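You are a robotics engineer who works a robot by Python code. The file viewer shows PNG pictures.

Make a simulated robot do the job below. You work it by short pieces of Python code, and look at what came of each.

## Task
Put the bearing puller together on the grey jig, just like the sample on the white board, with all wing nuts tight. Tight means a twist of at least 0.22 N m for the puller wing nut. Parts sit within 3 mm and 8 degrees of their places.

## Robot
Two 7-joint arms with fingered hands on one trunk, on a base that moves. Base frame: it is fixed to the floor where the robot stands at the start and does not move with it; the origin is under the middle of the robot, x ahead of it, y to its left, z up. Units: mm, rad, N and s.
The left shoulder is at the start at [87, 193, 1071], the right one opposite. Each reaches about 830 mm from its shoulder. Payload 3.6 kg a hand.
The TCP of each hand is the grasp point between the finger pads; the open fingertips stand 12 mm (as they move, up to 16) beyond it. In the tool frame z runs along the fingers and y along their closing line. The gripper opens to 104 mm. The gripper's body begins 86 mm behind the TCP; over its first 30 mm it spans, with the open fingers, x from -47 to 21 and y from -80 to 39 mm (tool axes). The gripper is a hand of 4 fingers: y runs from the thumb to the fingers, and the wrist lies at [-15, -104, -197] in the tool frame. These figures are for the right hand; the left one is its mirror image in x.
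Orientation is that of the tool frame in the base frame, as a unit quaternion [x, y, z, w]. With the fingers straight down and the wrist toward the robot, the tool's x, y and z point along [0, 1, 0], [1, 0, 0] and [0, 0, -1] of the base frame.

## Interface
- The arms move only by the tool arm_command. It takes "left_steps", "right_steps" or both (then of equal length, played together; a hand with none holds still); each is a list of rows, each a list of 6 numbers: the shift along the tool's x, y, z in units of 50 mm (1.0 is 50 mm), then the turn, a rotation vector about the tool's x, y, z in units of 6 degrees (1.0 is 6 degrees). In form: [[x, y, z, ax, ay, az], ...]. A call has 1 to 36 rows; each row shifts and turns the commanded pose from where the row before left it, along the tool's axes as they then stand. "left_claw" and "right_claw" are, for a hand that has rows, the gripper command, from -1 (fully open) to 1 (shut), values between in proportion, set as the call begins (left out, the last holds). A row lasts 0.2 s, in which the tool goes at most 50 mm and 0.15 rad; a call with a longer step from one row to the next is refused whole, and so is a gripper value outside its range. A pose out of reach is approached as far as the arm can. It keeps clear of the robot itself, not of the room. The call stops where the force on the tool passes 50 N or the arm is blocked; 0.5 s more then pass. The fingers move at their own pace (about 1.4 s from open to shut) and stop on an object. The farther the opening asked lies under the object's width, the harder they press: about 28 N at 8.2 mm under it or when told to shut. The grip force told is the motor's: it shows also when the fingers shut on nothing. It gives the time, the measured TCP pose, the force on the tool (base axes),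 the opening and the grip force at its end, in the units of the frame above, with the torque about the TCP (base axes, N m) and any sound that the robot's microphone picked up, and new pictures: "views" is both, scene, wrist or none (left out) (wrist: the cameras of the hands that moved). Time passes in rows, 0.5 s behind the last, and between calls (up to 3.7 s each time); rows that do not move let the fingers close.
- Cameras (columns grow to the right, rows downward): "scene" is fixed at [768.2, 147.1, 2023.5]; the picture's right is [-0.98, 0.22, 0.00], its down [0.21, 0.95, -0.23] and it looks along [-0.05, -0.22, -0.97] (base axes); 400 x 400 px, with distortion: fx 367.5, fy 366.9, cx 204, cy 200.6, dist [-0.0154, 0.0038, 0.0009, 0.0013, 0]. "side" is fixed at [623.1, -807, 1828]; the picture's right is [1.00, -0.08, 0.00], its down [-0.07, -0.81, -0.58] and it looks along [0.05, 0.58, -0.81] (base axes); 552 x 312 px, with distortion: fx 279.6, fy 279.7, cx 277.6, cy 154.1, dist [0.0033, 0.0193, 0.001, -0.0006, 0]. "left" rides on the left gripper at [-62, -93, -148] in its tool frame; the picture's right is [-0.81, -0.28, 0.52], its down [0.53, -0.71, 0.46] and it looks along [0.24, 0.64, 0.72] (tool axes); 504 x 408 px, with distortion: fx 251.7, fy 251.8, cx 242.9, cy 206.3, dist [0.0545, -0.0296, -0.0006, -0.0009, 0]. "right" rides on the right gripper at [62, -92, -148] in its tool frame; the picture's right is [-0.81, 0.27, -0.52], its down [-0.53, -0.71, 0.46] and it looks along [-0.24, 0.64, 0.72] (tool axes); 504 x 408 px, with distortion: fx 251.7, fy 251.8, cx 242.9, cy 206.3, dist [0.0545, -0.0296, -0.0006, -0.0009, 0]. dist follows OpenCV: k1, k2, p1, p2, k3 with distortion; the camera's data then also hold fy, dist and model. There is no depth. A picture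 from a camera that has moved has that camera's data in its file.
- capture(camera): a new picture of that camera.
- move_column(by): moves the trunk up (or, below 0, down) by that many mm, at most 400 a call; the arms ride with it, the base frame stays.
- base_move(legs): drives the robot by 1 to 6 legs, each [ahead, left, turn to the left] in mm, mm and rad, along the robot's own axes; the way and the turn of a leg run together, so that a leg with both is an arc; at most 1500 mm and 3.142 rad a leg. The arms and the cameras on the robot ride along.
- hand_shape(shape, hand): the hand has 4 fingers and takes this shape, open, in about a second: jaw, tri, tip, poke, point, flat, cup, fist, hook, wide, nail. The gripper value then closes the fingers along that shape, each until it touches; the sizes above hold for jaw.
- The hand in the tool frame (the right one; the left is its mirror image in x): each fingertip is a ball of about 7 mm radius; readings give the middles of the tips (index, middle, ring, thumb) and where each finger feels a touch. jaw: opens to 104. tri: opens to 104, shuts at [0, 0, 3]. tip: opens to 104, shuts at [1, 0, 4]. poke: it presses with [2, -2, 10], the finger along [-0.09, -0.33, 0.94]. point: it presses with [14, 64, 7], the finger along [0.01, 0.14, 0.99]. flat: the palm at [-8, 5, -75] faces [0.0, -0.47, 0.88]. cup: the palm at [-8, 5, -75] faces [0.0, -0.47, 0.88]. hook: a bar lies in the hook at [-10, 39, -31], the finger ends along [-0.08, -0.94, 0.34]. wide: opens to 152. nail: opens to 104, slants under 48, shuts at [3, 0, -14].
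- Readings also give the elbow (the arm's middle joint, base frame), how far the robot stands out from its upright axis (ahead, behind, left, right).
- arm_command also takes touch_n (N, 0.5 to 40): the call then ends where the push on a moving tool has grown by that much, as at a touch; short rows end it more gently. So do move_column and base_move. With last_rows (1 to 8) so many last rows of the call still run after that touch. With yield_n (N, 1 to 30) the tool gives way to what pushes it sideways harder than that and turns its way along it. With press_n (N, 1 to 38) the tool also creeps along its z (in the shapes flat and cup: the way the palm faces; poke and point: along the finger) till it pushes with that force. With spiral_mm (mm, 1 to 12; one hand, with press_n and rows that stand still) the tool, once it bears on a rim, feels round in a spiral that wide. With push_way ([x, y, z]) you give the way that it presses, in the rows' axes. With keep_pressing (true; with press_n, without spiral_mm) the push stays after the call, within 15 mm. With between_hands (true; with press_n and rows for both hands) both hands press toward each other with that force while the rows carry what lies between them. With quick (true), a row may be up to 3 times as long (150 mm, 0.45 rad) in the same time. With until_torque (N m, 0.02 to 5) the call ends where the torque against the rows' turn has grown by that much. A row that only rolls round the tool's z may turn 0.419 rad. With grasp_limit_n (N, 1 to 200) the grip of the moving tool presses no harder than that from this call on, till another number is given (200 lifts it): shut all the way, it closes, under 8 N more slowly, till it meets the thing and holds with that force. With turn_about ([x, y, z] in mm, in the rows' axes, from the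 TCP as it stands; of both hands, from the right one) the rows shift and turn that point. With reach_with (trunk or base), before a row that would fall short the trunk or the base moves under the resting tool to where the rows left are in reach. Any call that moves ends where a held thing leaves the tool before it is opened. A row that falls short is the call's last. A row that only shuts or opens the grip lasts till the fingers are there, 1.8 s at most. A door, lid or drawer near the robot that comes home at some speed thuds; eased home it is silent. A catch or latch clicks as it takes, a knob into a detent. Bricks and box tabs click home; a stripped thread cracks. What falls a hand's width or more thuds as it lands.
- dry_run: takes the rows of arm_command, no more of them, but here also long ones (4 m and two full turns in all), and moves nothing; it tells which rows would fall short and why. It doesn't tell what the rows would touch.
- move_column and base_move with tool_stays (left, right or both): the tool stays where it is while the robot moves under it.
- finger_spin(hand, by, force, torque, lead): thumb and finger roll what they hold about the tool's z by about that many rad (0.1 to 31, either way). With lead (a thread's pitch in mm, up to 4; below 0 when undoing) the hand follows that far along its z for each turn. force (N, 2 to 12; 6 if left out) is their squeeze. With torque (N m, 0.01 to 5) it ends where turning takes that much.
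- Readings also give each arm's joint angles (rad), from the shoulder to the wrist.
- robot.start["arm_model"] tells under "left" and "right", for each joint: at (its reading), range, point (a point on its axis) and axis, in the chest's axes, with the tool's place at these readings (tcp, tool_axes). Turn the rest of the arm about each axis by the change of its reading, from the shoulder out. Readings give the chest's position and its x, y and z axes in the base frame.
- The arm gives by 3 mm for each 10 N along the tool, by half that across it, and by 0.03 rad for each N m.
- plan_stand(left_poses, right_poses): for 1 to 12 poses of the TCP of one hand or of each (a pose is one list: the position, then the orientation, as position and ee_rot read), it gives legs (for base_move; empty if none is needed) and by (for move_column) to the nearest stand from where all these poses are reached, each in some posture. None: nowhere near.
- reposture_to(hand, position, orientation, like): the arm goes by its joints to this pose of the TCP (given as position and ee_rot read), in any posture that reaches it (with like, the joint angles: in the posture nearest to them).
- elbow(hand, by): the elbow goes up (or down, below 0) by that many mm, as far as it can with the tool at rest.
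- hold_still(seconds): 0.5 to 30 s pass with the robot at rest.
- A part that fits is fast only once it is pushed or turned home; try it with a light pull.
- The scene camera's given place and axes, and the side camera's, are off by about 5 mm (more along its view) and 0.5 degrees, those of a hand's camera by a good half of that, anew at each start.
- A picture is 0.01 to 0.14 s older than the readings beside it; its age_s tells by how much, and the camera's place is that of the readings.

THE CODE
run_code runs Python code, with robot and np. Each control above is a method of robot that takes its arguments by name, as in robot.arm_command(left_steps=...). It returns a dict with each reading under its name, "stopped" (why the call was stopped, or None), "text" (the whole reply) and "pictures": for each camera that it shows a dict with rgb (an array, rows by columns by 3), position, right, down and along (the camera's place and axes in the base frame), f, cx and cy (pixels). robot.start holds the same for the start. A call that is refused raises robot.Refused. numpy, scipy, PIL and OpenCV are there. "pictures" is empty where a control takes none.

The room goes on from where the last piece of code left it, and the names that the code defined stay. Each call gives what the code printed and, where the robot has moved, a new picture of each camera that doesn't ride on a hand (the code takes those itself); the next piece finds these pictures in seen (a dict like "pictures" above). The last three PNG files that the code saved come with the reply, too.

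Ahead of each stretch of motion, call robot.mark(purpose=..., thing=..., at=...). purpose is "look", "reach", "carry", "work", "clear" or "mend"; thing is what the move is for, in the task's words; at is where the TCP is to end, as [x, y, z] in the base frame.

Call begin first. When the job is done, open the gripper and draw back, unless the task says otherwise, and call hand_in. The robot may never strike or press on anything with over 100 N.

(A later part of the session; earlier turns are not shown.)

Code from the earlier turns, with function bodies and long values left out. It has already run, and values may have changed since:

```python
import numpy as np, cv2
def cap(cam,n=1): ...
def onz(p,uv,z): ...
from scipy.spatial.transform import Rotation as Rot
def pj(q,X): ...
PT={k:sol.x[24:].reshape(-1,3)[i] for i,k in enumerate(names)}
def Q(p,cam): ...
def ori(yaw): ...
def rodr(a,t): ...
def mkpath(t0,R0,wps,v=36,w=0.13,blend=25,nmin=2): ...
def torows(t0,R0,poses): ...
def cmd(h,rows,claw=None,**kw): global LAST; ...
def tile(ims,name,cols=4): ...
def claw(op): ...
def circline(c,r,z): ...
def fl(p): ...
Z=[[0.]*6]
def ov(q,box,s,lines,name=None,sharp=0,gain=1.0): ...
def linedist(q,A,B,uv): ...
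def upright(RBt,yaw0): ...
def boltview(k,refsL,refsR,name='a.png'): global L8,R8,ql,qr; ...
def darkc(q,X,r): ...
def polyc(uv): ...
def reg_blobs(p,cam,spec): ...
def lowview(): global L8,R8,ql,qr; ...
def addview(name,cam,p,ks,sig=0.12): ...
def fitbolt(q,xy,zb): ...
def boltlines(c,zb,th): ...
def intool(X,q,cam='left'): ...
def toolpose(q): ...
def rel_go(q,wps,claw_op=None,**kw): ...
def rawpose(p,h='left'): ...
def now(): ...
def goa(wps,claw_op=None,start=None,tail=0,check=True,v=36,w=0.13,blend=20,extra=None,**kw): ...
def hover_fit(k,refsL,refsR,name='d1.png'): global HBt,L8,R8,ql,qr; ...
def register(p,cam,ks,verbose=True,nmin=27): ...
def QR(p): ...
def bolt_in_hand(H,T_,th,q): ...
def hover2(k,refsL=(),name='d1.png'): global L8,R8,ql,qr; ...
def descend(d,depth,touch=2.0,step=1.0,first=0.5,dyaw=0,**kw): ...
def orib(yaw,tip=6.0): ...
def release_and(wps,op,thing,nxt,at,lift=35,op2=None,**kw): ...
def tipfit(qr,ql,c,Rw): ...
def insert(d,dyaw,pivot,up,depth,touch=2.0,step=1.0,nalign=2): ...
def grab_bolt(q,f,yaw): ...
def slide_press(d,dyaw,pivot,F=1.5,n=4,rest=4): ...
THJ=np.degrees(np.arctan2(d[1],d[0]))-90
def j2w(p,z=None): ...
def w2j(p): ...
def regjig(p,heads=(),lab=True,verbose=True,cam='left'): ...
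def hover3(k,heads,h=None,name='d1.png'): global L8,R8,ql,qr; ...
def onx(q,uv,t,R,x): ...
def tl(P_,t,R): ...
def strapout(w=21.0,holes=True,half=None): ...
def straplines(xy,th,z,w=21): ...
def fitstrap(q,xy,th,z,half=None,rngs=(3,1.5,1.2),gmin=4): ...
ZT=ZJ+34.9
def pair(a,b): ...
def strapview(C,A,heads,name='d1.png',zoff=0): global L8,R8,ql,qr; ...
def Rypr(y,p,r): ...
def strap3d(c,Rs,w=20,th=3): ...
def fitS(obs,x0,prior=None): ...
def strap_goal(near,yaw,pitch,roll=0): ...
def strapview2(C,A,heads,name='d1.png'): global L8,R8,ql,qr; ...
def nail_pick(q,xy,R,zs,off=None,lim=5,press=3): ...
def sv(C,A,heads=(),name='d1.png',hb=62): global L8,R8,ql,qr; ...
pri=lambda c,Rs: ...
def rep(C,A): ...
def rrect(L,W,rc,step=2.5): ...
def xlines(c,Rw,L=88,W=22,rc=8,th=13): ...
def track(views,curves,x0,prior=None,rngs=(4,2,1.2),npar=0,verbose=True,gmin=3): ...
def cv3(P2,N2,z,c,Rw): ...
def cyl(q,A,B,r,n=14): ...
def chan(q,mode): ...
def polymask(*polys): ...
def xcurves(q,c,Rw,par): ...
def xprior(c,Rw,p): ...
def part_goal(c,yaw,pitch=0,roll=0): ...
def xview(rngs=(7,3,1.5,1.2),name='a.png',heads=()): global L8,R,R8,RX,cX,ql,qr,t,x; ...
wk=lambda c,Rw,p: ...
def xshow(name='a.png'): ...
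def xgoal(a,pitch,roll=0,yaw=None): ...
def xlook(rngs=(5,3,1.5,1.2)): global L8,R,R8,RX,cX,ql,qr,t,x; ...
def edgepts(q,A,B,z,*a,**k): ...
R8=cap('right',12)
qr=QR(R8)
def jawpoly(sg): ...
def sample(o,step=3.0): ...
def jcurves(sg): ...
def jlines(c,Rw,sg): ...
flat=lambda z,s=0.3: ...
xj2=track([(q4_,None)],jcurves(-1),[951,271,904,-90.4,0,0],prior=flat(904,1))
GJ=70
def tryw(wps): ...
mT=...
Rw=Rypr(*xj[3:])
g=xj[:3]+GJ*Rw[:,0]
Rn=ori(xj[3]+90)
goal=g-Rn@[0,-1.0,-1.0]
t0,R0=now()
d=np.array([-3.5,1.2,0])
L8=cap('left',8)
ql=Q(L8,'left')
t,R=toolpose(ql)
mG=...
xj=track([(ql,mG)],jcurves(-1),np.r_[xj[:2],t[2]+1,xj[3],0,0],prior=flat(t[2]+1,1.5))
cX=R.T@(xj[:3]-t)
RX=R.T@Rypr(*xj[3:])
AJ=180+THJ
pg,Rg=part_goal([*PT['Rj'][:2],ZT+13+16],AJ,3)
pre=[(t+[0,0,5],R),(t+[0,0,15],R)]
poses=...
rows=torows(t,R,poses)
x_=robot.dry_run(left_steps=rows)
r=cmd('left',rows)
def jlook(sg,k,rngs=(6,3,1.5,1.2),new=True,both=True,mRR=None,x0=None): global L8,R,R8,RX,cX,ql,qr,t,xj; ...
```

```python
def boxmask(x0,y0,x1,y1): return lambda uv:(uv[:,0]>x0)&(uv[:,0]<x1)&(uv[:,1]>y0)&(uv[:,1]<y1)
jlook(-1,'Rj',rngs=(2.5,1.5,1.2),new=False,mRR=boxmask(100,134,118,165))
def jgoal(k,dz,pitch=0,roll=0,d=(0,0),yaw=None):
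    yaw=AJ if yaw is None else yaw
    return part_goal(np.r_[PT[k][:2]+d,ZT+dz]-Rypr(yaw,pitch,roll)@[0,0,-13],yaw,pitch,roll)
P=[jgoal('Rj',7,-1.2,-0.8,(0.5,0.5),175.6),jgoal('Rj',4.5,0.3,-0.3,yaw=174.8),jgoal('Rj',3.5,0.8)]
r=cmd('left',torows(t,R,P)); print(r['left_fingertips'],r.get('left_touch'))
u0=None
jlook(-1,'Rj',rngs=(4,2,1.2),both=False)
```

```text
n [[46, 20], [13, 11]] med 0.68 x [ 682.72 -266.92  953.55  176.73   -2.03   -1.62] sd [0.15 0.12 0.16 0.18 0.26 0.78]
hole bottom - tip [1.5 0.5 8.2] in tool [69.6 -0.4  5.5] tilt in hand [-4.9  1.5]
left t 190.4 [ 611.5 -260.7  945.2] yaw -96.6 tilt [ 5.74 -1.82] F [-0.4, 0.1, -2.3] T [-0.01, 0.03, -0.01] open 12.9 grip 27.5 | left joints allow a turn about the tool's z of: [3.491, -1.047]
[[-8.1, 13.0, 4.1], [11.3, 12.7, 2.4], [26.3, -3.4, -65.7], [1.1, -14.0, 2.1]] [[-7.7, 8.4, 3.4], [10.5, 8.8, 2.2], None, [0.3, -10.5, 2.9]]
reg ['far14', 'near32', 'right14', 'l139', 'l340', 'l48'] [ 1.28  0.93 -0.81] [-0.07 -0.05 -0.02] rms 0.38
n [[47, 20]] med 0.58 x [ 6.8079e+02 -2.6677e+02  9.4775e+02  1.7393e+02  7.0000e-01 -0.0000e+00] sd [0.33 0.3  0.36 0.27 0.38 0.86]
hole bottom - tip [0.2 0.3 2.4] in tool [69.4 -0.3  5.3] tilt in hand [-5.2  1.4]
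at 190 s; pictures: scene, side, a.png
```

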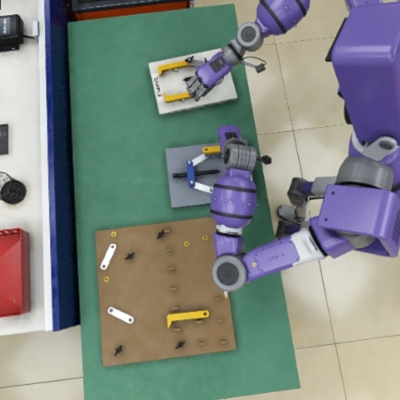

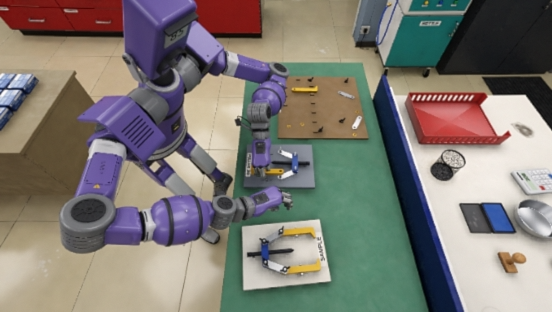

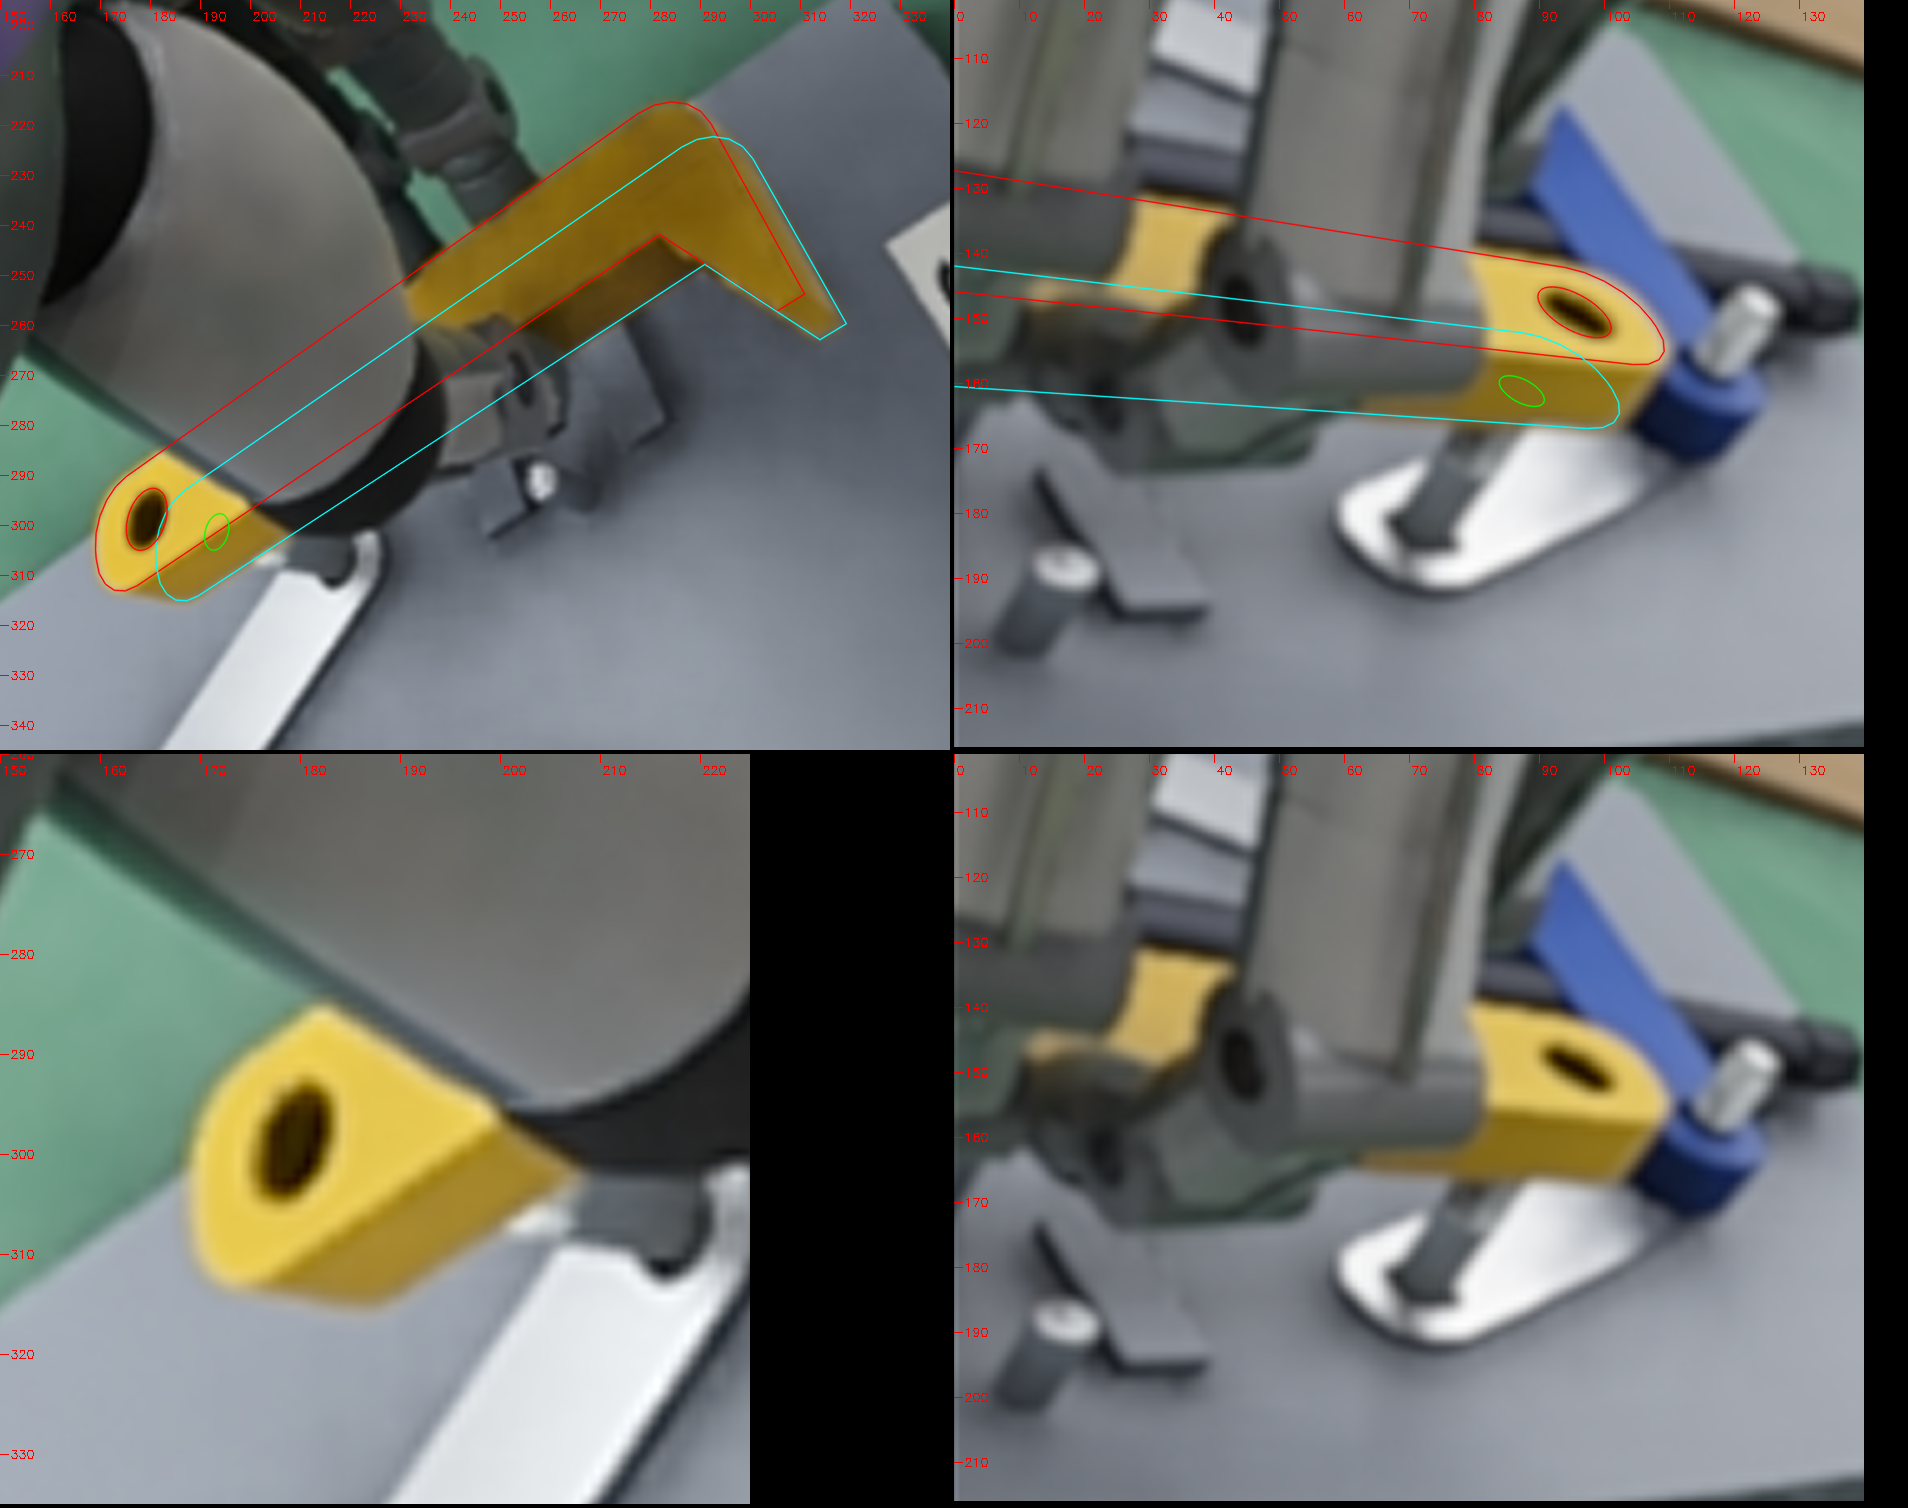

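```python
d=np.array([-0.4,-0.3,0]); t0,R0=t,R
ks=(1,2.5,4.5,7,11,15,19,23,27,30,32.5,34.5,36)
r=cmd('left',torows(t0,R0,[(t0+d-[0,0,k],R0) for k in ks]),touch_n=2.2); print(r['left_fingertips'],r.get('left_touch'))
jlook(-1,'Rj',rngs=(5,2,1.2),both=False)
```

```text
left t 193.1 [ 611.2 -259.2  920.9] yaw -96.6 tilt [ 5.74 -1.82] F [-0.4, 1.1, -2.9] T [0.0, 0.08, 0.01] open 13.1 grip 27.8 | left joints allow a turn about the tool's z of: [3.491, -1.222] / stopped in row 11 (left hand): the force on the tool changed by as much as was asked; the commanded pose now lies on the row's line, as far along as the tool got
[[-8.1, 13.0, 4.1], [12.1, 14.1, 3.4], [26.3, -3.4, -65.7], [1.0, -13.7, 2.4]] [[-8.2, 9.1, 4.1], [11.5, 9.8, 3.3], None, [1.3, -10.0, 2.5]]
reg ['far14', 'near32', 'right23', 'l139', 'l340', 'l48'] [0.11 0.43 0.72] [0.01 0.01 0.02] rms 0.38
n [[45, 15]] med 0.59 x [ 6.8120e+02 -2.6770e+02  9.2358e+02  1.7235e+02  8.2000e-01 -5.6000e-01] sd [0.35 0.31 0.4  0.27 0.39 0.85]
hole bottom - tip [  0.6  -0.5 -21.8] in tool [69.9  1.4  4.8] tilt in hand [-5.1  1.6]
at 193 s; pictures: scene, side, a.png
```

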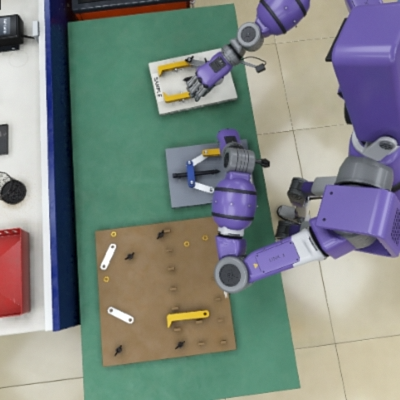

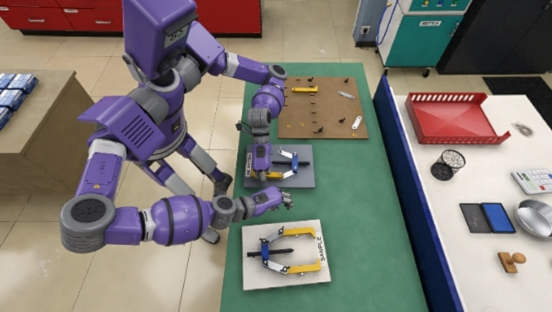

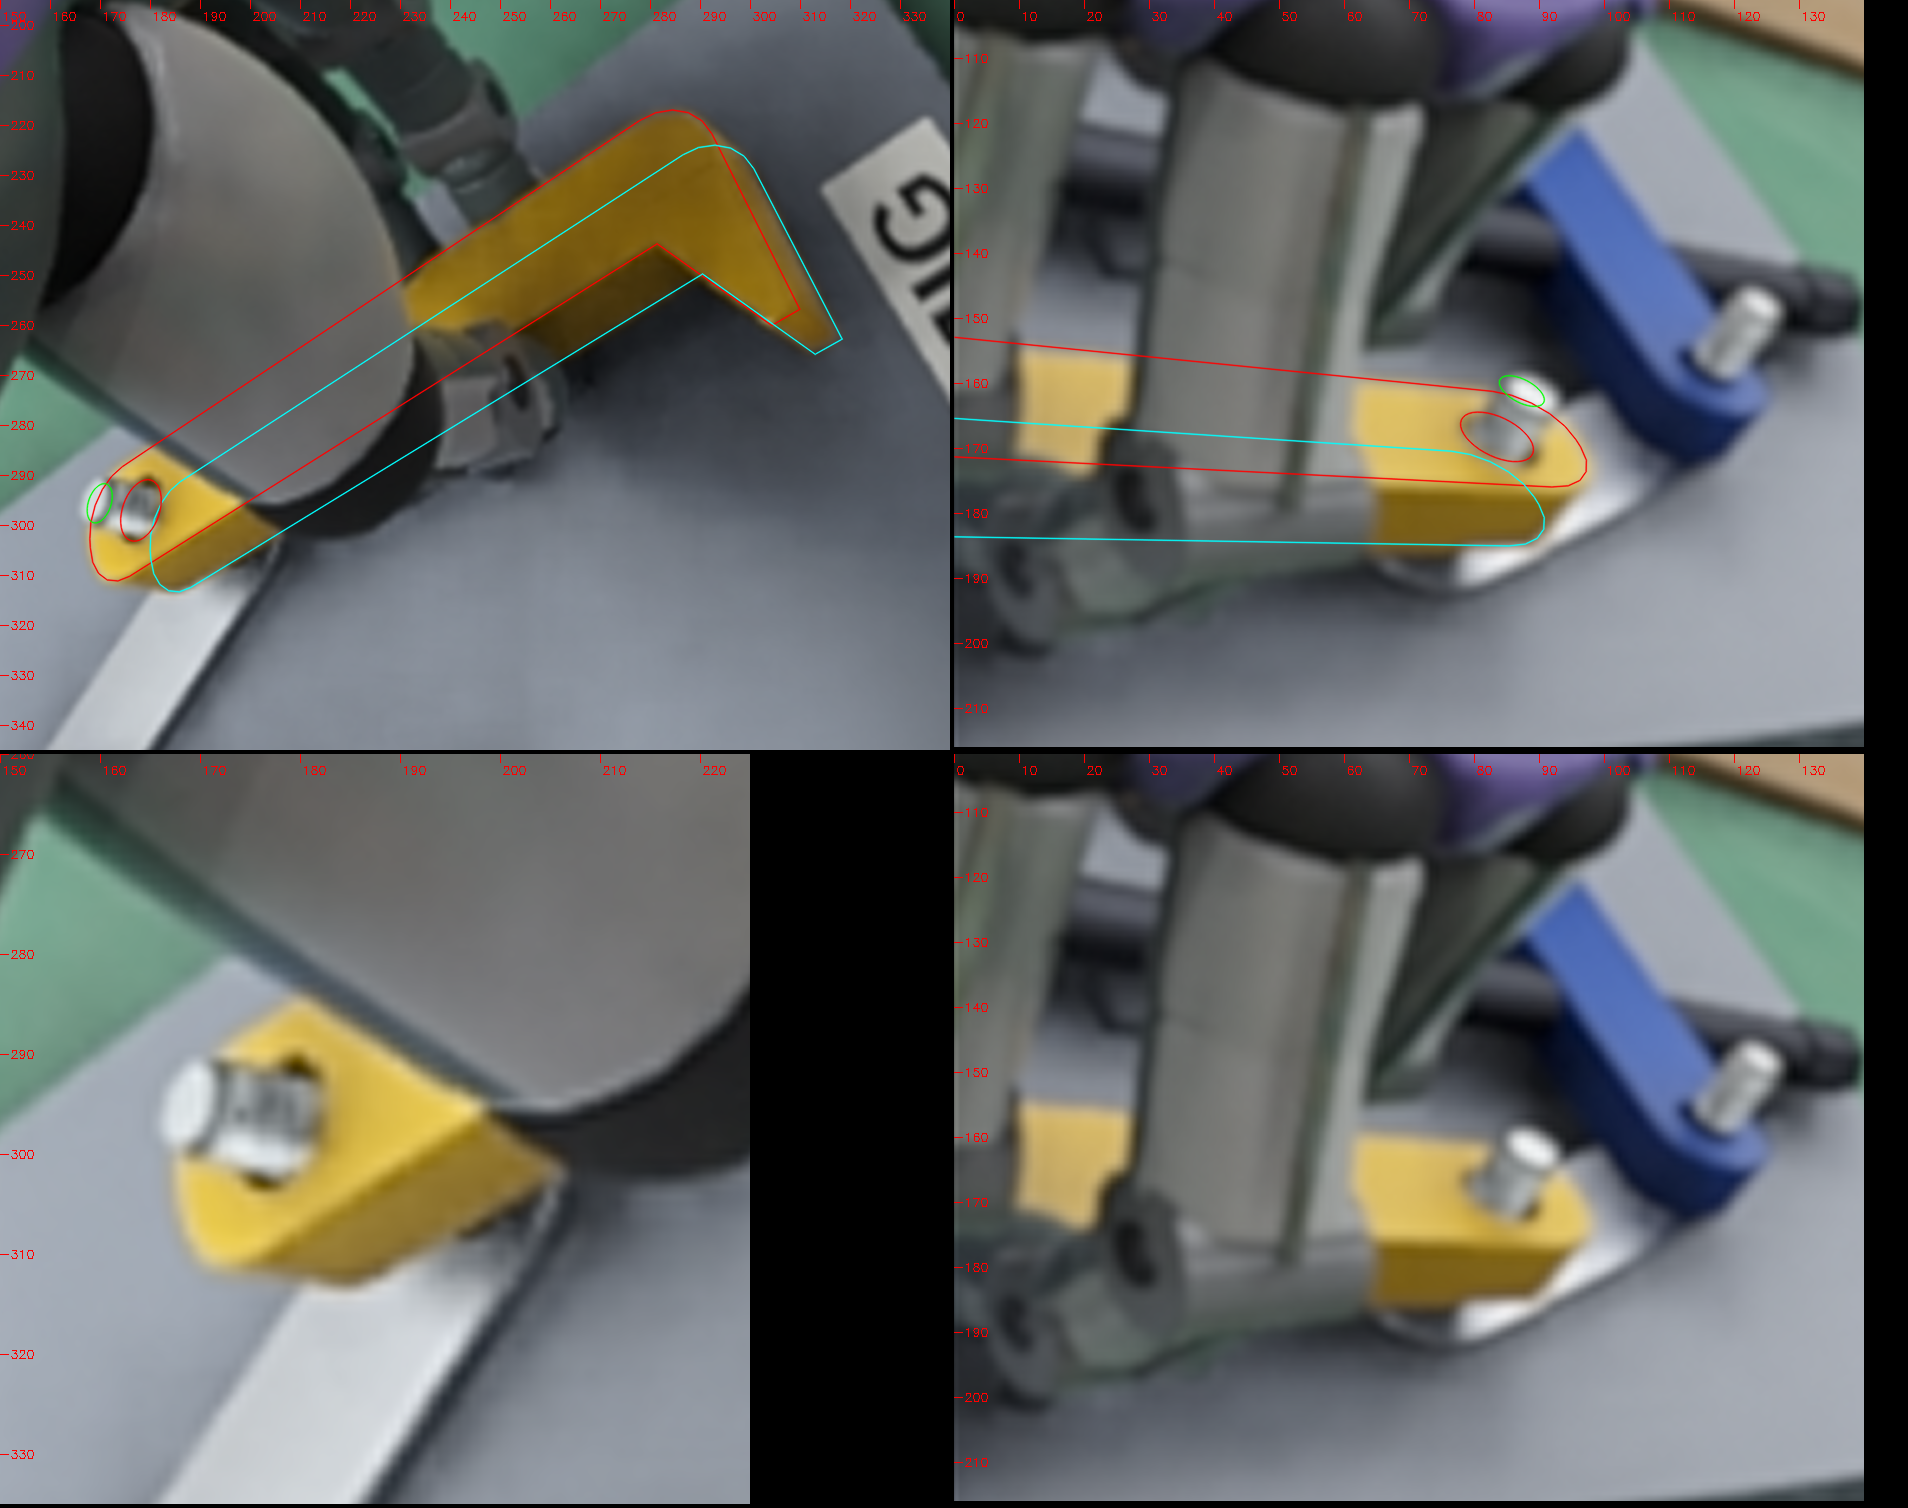

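```python
c=xj[:3]; Rz=rodr([0,0,1],np.radians(2.0))
P=[(c+rodr([0,0,1],np.radians(a))@(t-c),rodr([0,0,1],np.radians(a))@R) for a in (1.0,1.8)]
r=cmd('left',torows(t,R,P))
robot.mark(purpose='clear',thing='right jaw',at=fl(t+[0,0,45]))
r=cmd('left',Z,claw=claw(34)); print(r['left_fingertips'],r.get('left_touch'))
L8=cap('left',8); R8=cap('right',12); ql=regjig(L8,()); qr=QR(R8)
xj=track([(ql,mT)],jcurves(-1),[*PT['Rj'][:2],914,AJ,0,0],prior=lambda c,Rw,p:[Rw[2,1]/0.01],rngs=(4,2,1.2))
ls=jlines(xj[:3],Rypr(*xj[3:]),-1)
tile([ov(ql,(150,195,340,345),5,ls,gain=1.1),ov(qr,(0,100,140,215),6.5,ls,gain=1.2,sharp=.6)],'a.png',2)
```

```text
left t 193.7 [ 610.3 -262.6  920.8] yaw -94.5 tilt [ 5.66 -1.6 ] F [0.3, 1.9, -3.0] T [0.04, 0.04, 0.05] open 13.1 grip 27.8 | left joints allow a turn about the tool's z of: [3.665, -1.047]
left t 195.0 [ 610.3 -262.7  920.8] yaw -94.7 tilt [ 5.66 -1.72] F [0.4, -0.5, 0.7] T [0.02, -0.02, 0.0] open 33.9 grip 0.2 | left joints allow a turn about the tool's z of: [3.665, -1.047]
[[-8.9, 23.7, 4.3], [8.4, 24.4, 3.4], [24.9, -7.1, -57.2], [0.2, -25.7, 2.8]] None
reg ['far15', 'near30', 'right18', 'l136', 'l338', 'l48'] [ 1.52 -0.23 -0.88] [-0.06 -0.04 -0.03] rms 0.47
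n [[59, 11]] med 0.27 x [ 6.8016e+02 -2.6694e+02  9.1584e+02  1.7500e+02 -3.4000e-01 -0.0000e+00] sd [0.28 0.26 0.35 0.22 0.33 0.46]
at 195 s; pictures: scene, side, a.png
```

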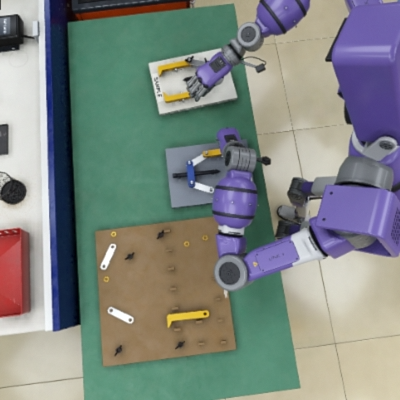

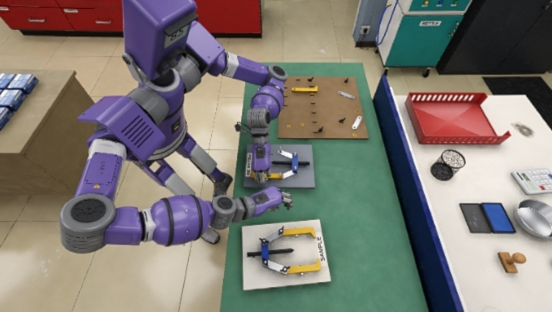

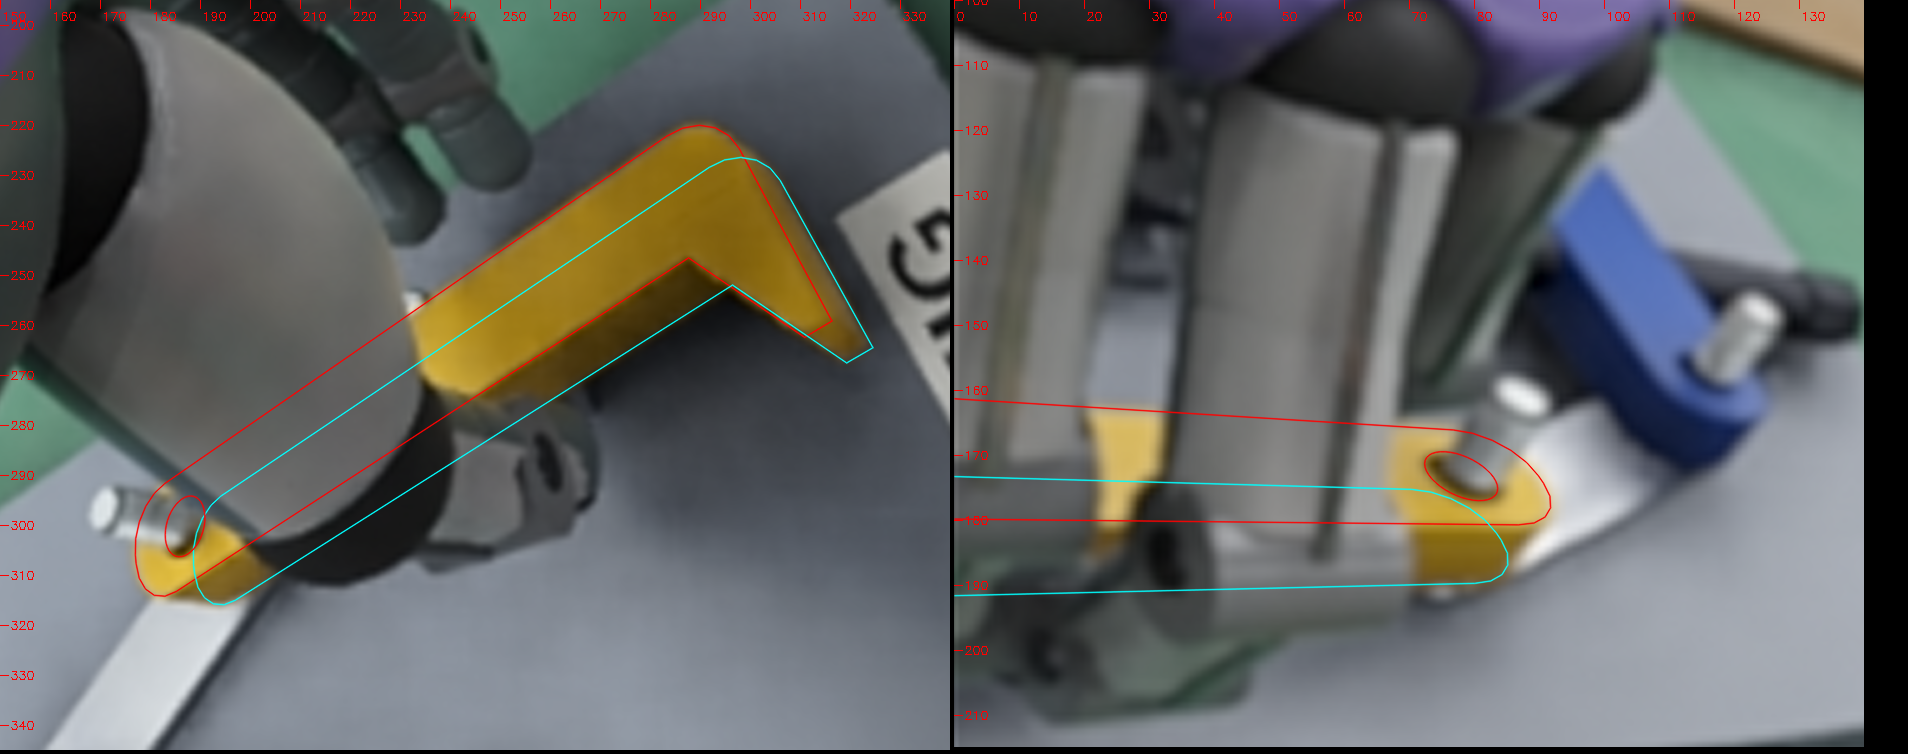

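```python
t,R=now(); GJ=73
pj1=np.r_[np.array([793.8,215.2])+GJ*Rypr(-6.6,0,0)[:2,0],0]; Rj1=ori(83.4)
robot.mark(purpose='reach',thing='left jaw',at=fl(pj1+[0,0,902.5]))
r=goa([(t+[0,0,40],R),(np.array([800,-40,968.]),ori(-45)),(np.array([875,140,960.]),ori(35)),(pj1+[0,0,945],Rj1),(pj1+[0,0,922],Rj1)],28,v=44,w=0.145,blend=25); print(r['left_fingertips'],r['left_joint angles'])
L8=cap('left',8); ql=Q(L8,'left'); t,R=toolpose(ql)
xj=track([(ql,mT)],jcurves(1),np.r_[793.8,215.2,904,-6.6,0,0],prior=flat(904,1.5),rngs=(6,3,1.5,1.2)); print(t,R.T@(xj[:3]-t))
ov(ql,(160,170,370,340),5,jlines(xj[:3],Rypr(*xj[3:]),1),'a.png')
```

```text
left t 200.4 [863.2 208.4 918.7] yaw 83.7 tilt [ 0.21 -0.36] F [-0.6, 0.8, 0.6] T [0.02, 0.0, 0.01] open 29.9 grip 0.0 | left joints allow a turn about the tool's z of: [1.745, -1.047]
[[-8.9, 20.5, 4.0], [9.0, 21.9, 3.7], [24.9, -6.8, -54.5], [-0.1, -21.3, 3.7]] [1.084, 1.396, -0.817, 1.745, 0.927, -1.873, 2.276]
n [[61, 19]] med 0.51 x [ 7.9203e+02  2.1540e+02  9.0553e+02 -6.9000e+00 -3.0000e-02  5.0000e-02] sd [0.11 0.16 0.23 0.11 0.13 0.14]
[863.3956153  207.94160586 920.70582172] [71.77362284 -0.27143988 15.09316274]
at 200 s; pictures: scene, side, a.png
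```

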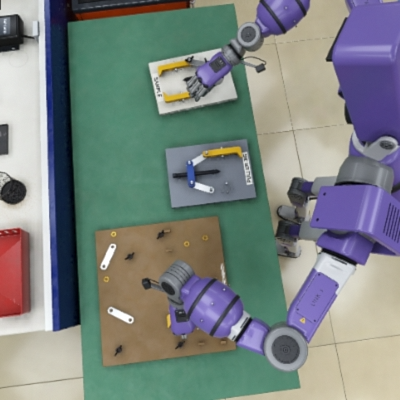

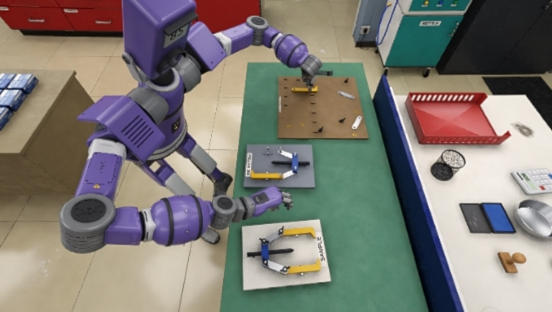

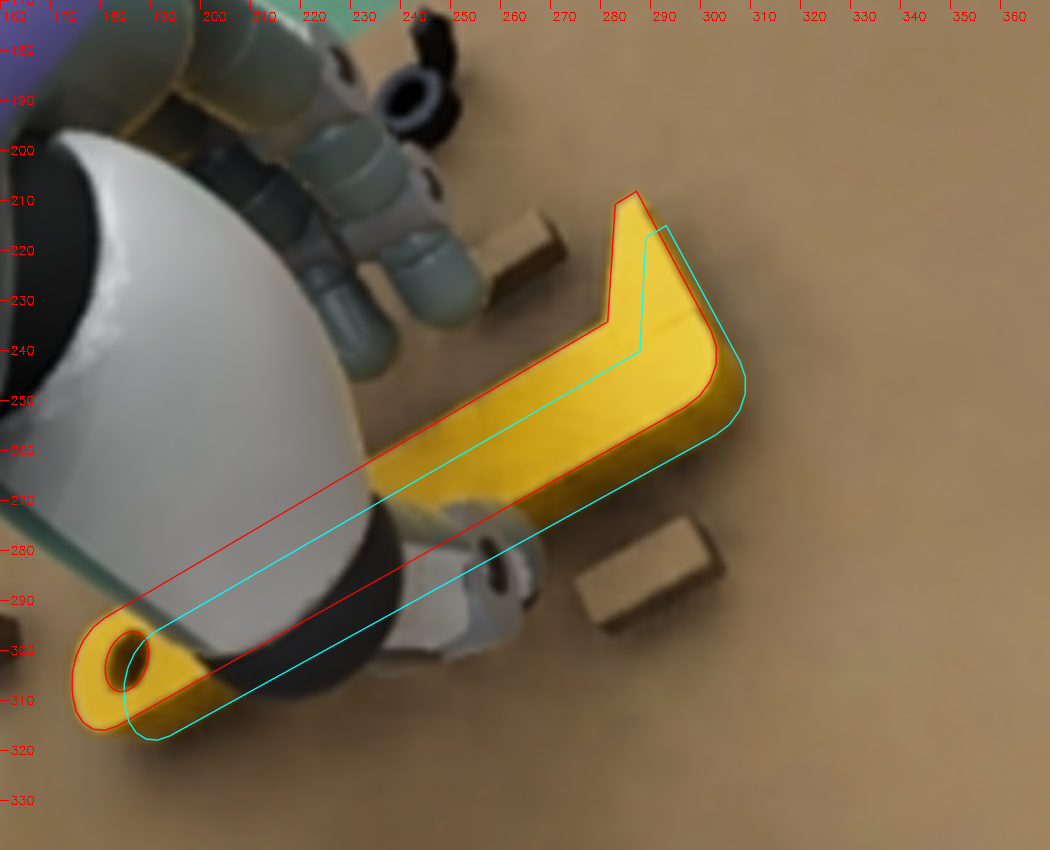

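```python
for uv in [(268,212),(272,220),(257,229),(275,286),(297,273),(280,295)]:
    print(uv,(R.T@(onz(ql,np.array([uv],float),xj[2]-5.5)[0]-t)).round(1))
print('jaw centre line at x=0:',(R.T@(xj[:3]+72*Rypr(*xj[3:])[:,0]-t)).round(1))
```

```text
(268, 212) [-23.8  36.9  20.5]
(272, 220) [-24.   27.6  20.5]
(257, 229) [-8.8 27.9 20.5]
(275, 286) [ -4.9 -22.9  20.8]
(297, 273) [-23.7 -22.3  20.8]
(280, 295) [ -5.9 -30.2  20.9]
jaw centre line at x=0: [-0.2 -1.1 15.1]
at 200 s; pictures: none, as the robot has not moved
```

```python
t0,R0=now(); d=R0@[1.8,-0.5,0]; d[2]=0
r=cmd('left',torows(t0,R0,[(t0+d*u-[0,0,k],R0) for u,k in((.6,1),(1,2.5),(1,5.5),(1,9),(1,12),(1,14.5),(1,16.2))]),claw=claw(24),touch_n=2); print(r['left_fingertips'],r.get('left_touch'))
r=cmd('left',Z*2,claw=1); print(r['left_fingertips'],r.get('left_touch'))
L8=cap('left',8); ql=Q(L8,'left'); t,R=toolpose(ql)
xj=track([(ql,mG)],jcurves(1),np.r_[xj[:2],t[2]+1,xj[3],0,0],prior=flat(t[2]+1,1.5),rngs=(5,3,1.5,1.2)); print(t,R.T@(xj[:3]-t))
ov(ql,(150,170,370,340),5,jlines(xj[:3],Rypr(*xj[3:]),1),'a.png')
```

```text
left t 202.0 [862.4 206.7 910.6] yaw 83.6 tilt [ 0.1  -0.24] F [0.0, 0.4, 0.1] T [-0.01, -0.01, -0.02] open 22.7 grip 0.0 | left joints allow a turn about the tool's z of: [1.745, -1.047] / stopped in row 6 (left hand): the force on the tool changed by as much as was asked; the commanded pose now lies on the row's line, as far along as the tool got
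[[-8.6, 19.4, 4.1], [9.5, 18.8, 4.5], [24.9, -6.8, -54.5], [-0.1, -20.0, 2.7]] None
left t 203.3 [861.6 207.  911.6] yaw 83.7 tilt [ 0.22 -0.13] F [0.6, 0.2, 3.3] T [-0.01, -0.04, 0.02] open 10.4 grip 7.6 | left joints allow a turn about the tool's z of: [1.745, -1.047]
[[-7.6, 7.1, 3.3], [8.8, 11.9, 3.3], [25.0, -6.6, -58.3], [-0.1, -10.0, 1.6]] [[-8.7, 8.5, 9.9], [5.1, 8.0, 10.3], None, [4.0, -10.9, 9.8]]
n [[16, 4]] med 0.46 x [ 7.9507e+02  2.1623e+02  9.2093e+02 -6.2000e+00 -1.0000e-02 -0.0000e+00] sd [0.14 0.36 0.3  0.25 0.11 0.11]
[862.23898406 207.11016154 915.12985758] [67.7371098   1.69609871 -6.15245515]
at 203 s; pictures: scene, side, a.png
```

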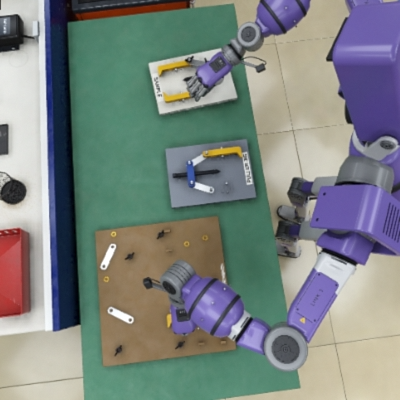

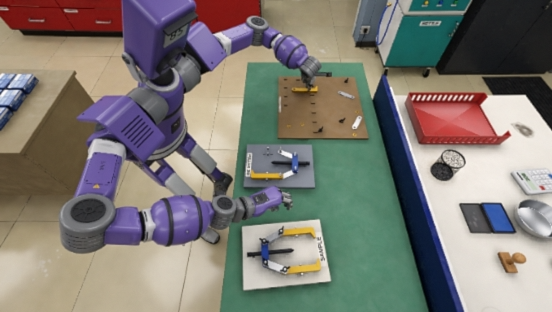

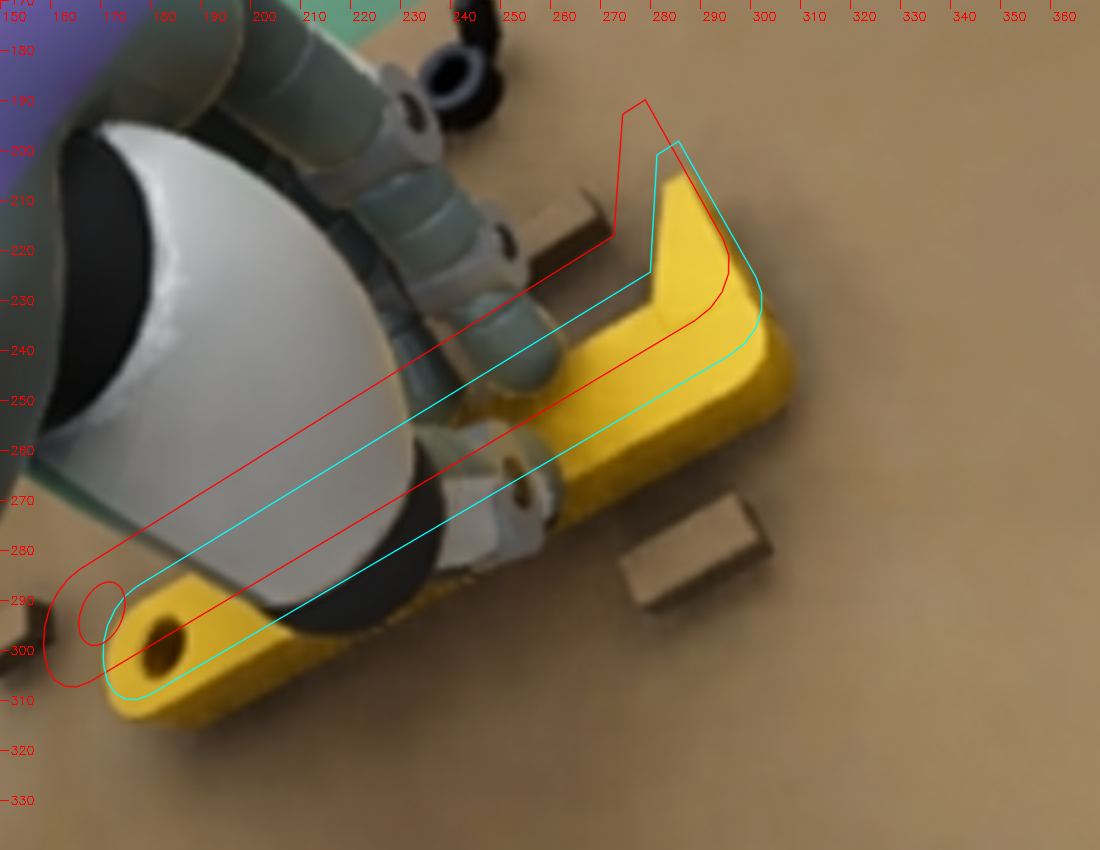

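```python
mG2=polymask([(0,0),(200,140),(256,205),(266,238),(262,252),(266,262),(266,282),(235,295),(215,302),(200,294),(184,283),(150,262),(0,262)])
xj=track([(ql,mG2)],jcurves(1),np.r_[792.5,215.2,905,-6.8,0,0],prior=flat(905,1.5),rngs=(5,3,1.5,1.2)); print(t,R.T@(xj[:3]-t))
for uv in [(274,282),(297,268.5),(278.5,291.5),(270.5,214.5),(256,223)]:
    print(uv,(R.T@(onz(ql,np.array([uv],float),xj[2]-7)[0]-t)).round(1))
print('jaw centre line at x=0:',(R.T@(xj[:3]+70*Rypr(*xj[3:])[:,0]-t)).round(1))
ov(ql,(150,170,370,340),5,jlines(xj[:3],Rypr(*xj[3:]),1),'a.png')
```

```text
n [[56, 20]] med 0.3 x [ 7.9286e+02  2.1482e+02  9.0530e+02 -7.2400e+00 -1.0000e-02  4.0000e-02] sd [0.1  0.13 0.2  0.1  0.11 0.13]
[862.23898406 207.11016154 915.12985758] [69.85918385  0.12495855  9.46689689]
(274, 282) [ -6.6 -21.6  17. ]
(297, 268.5) [-25.9 -21.   17.1]
(278.5, 291.5) [ -7. -29.  17.]
(270.5, 214.5) [-25.6  30.5  16.8]
(256, 223) [-11.2  31.   16.7]
jaw centre line at x=0: [-0.1 -1.   9.8]
at 203 s; pictures: a.png
```

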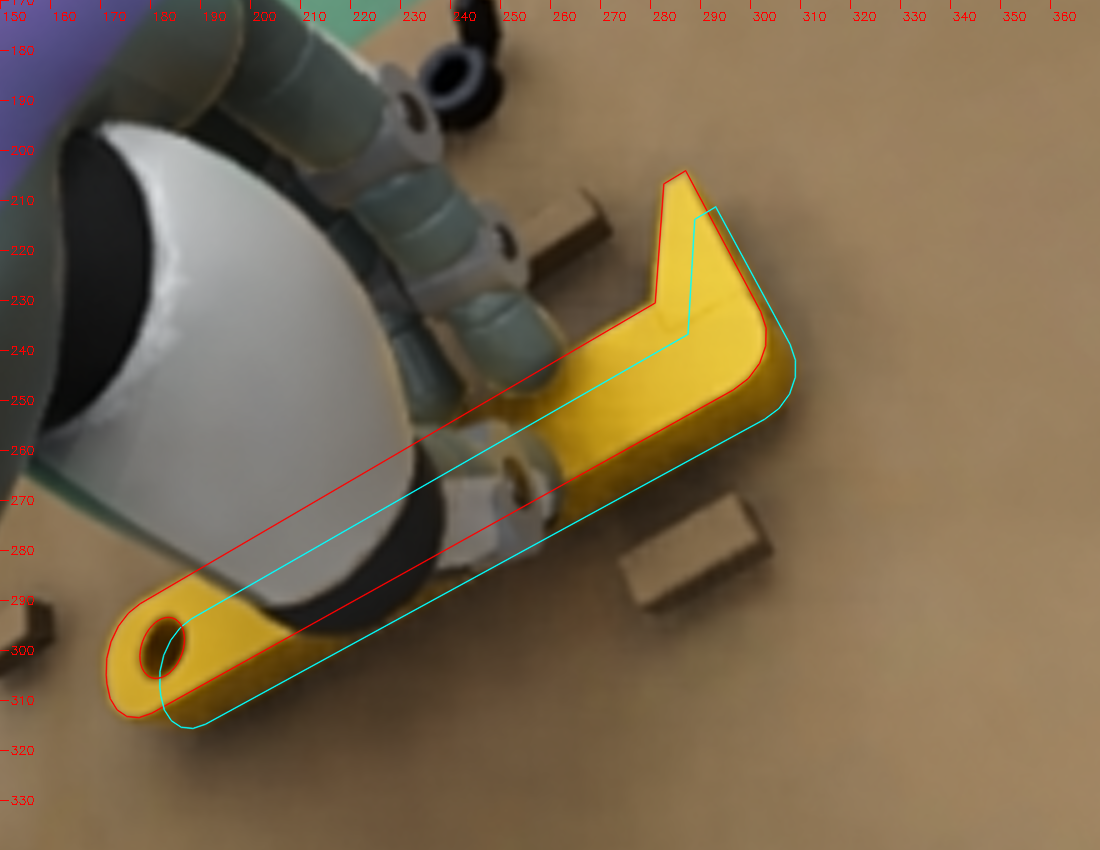

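```python
robot.mark(purpose='mend',thing='left jaw',at=fl(t-[0,0,11]))
t0,R0=now(); d=R0@[0.8,-0.2,0]; d[2]=0
r=cmd('left',torows(t0,R0,[(t0+d+[0,0,0.5],R0)]*4),claw=claw(25)); print(r['left_fingertips'])
L8=cap('left',6); ql=Q(L8,'left'); t,R=toolpose(ql)
xj=track([(ql,mT)],jcurves(1),xj,prior=flat(905,1.5),rngs=(3,1.5,1.2)); cl=R.T@(xj[:3]+70*Rypr(*xj[3:])[:,0]-t); print(cl)
d=R@[0,cl[1]+0.6,0]; d[2]=0; D=cl[2]+1.2
r=cmd('left',torows(t,R,[(t+d-[0,0,k],R) for k in np.linspace(0,D,6)[1:]]),touch_n=3); print(r['left_fingertips'],r.get('left_touch'))
L8=cap('left',6); ql=Q(L8,'left'); t,R=toolpose(ql)
xj=track([(ql,mG)],jcurves(1),xj,prior=flat(905,1.5),rngs=(3,1.5,1.2)); cl=R.T@(xj[:3]+70*Rypr(*xj[3:])[:,0]-t); print(cl)
ov(ql,(150,170,370,340),5,jlines(xj[:3],Rypr(*xj[3:]),1),'a.png')
```

```text
left t 204.9 [862.4 207.5 910.9] yaw 83.6 tilt [ 0.22 -0.24] F [0.2, -0.3, -0.2] T [0.0, 0.02, -0.02] open 25.3 grip 0.1 | left joints allow a turn about the tool's z of: [1.745, -1.047]
[[-9.1, 18.2, 3.8], [7.1, 19.3, 4.5], [24.7, -6.7, -54.9], [0.0, -20.8, 3.7]]
n [[61, 18]] med 0.53 x [ 7.9288e+02  2.1515e+02  9.0507e+02 -7.3000e+00 -5.0000e-02  8.0000e-02] sd [0.1  0.16 0.21 0.12 0.15 0.23]
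[-0.31363873 -1.02806152  7.86034537]
left t 206.3 [861.7 207.  903.2] yaw 83.6 tilt [ 0.1  -0.24] F [0.0, -0.5, 0.0] T [0.01, -0.01, -0.01] open 25.3 grip 0.1 | left joints allow a turn about the tool's z of: [1.745, -1.047]
[[-9.1, 18.2, 3.8], [7.1, 19.3, 4.5], [24.7, -6.7, -54.9], [0.0, -20.8, 3.7]] None
n [[54, 20]] med 0.41 x [ 7.9313e+02  2.1507e+02  9.0415e+02 -7.3200e+00 -2.0000e-02  4.0000e-02] sd [0.11 0.14 0.19 0.1  0.12 0.13]
[-0.46146199 -1.02230863  0.87668657]
at 206 s; pictures: scene, side, a.png
```

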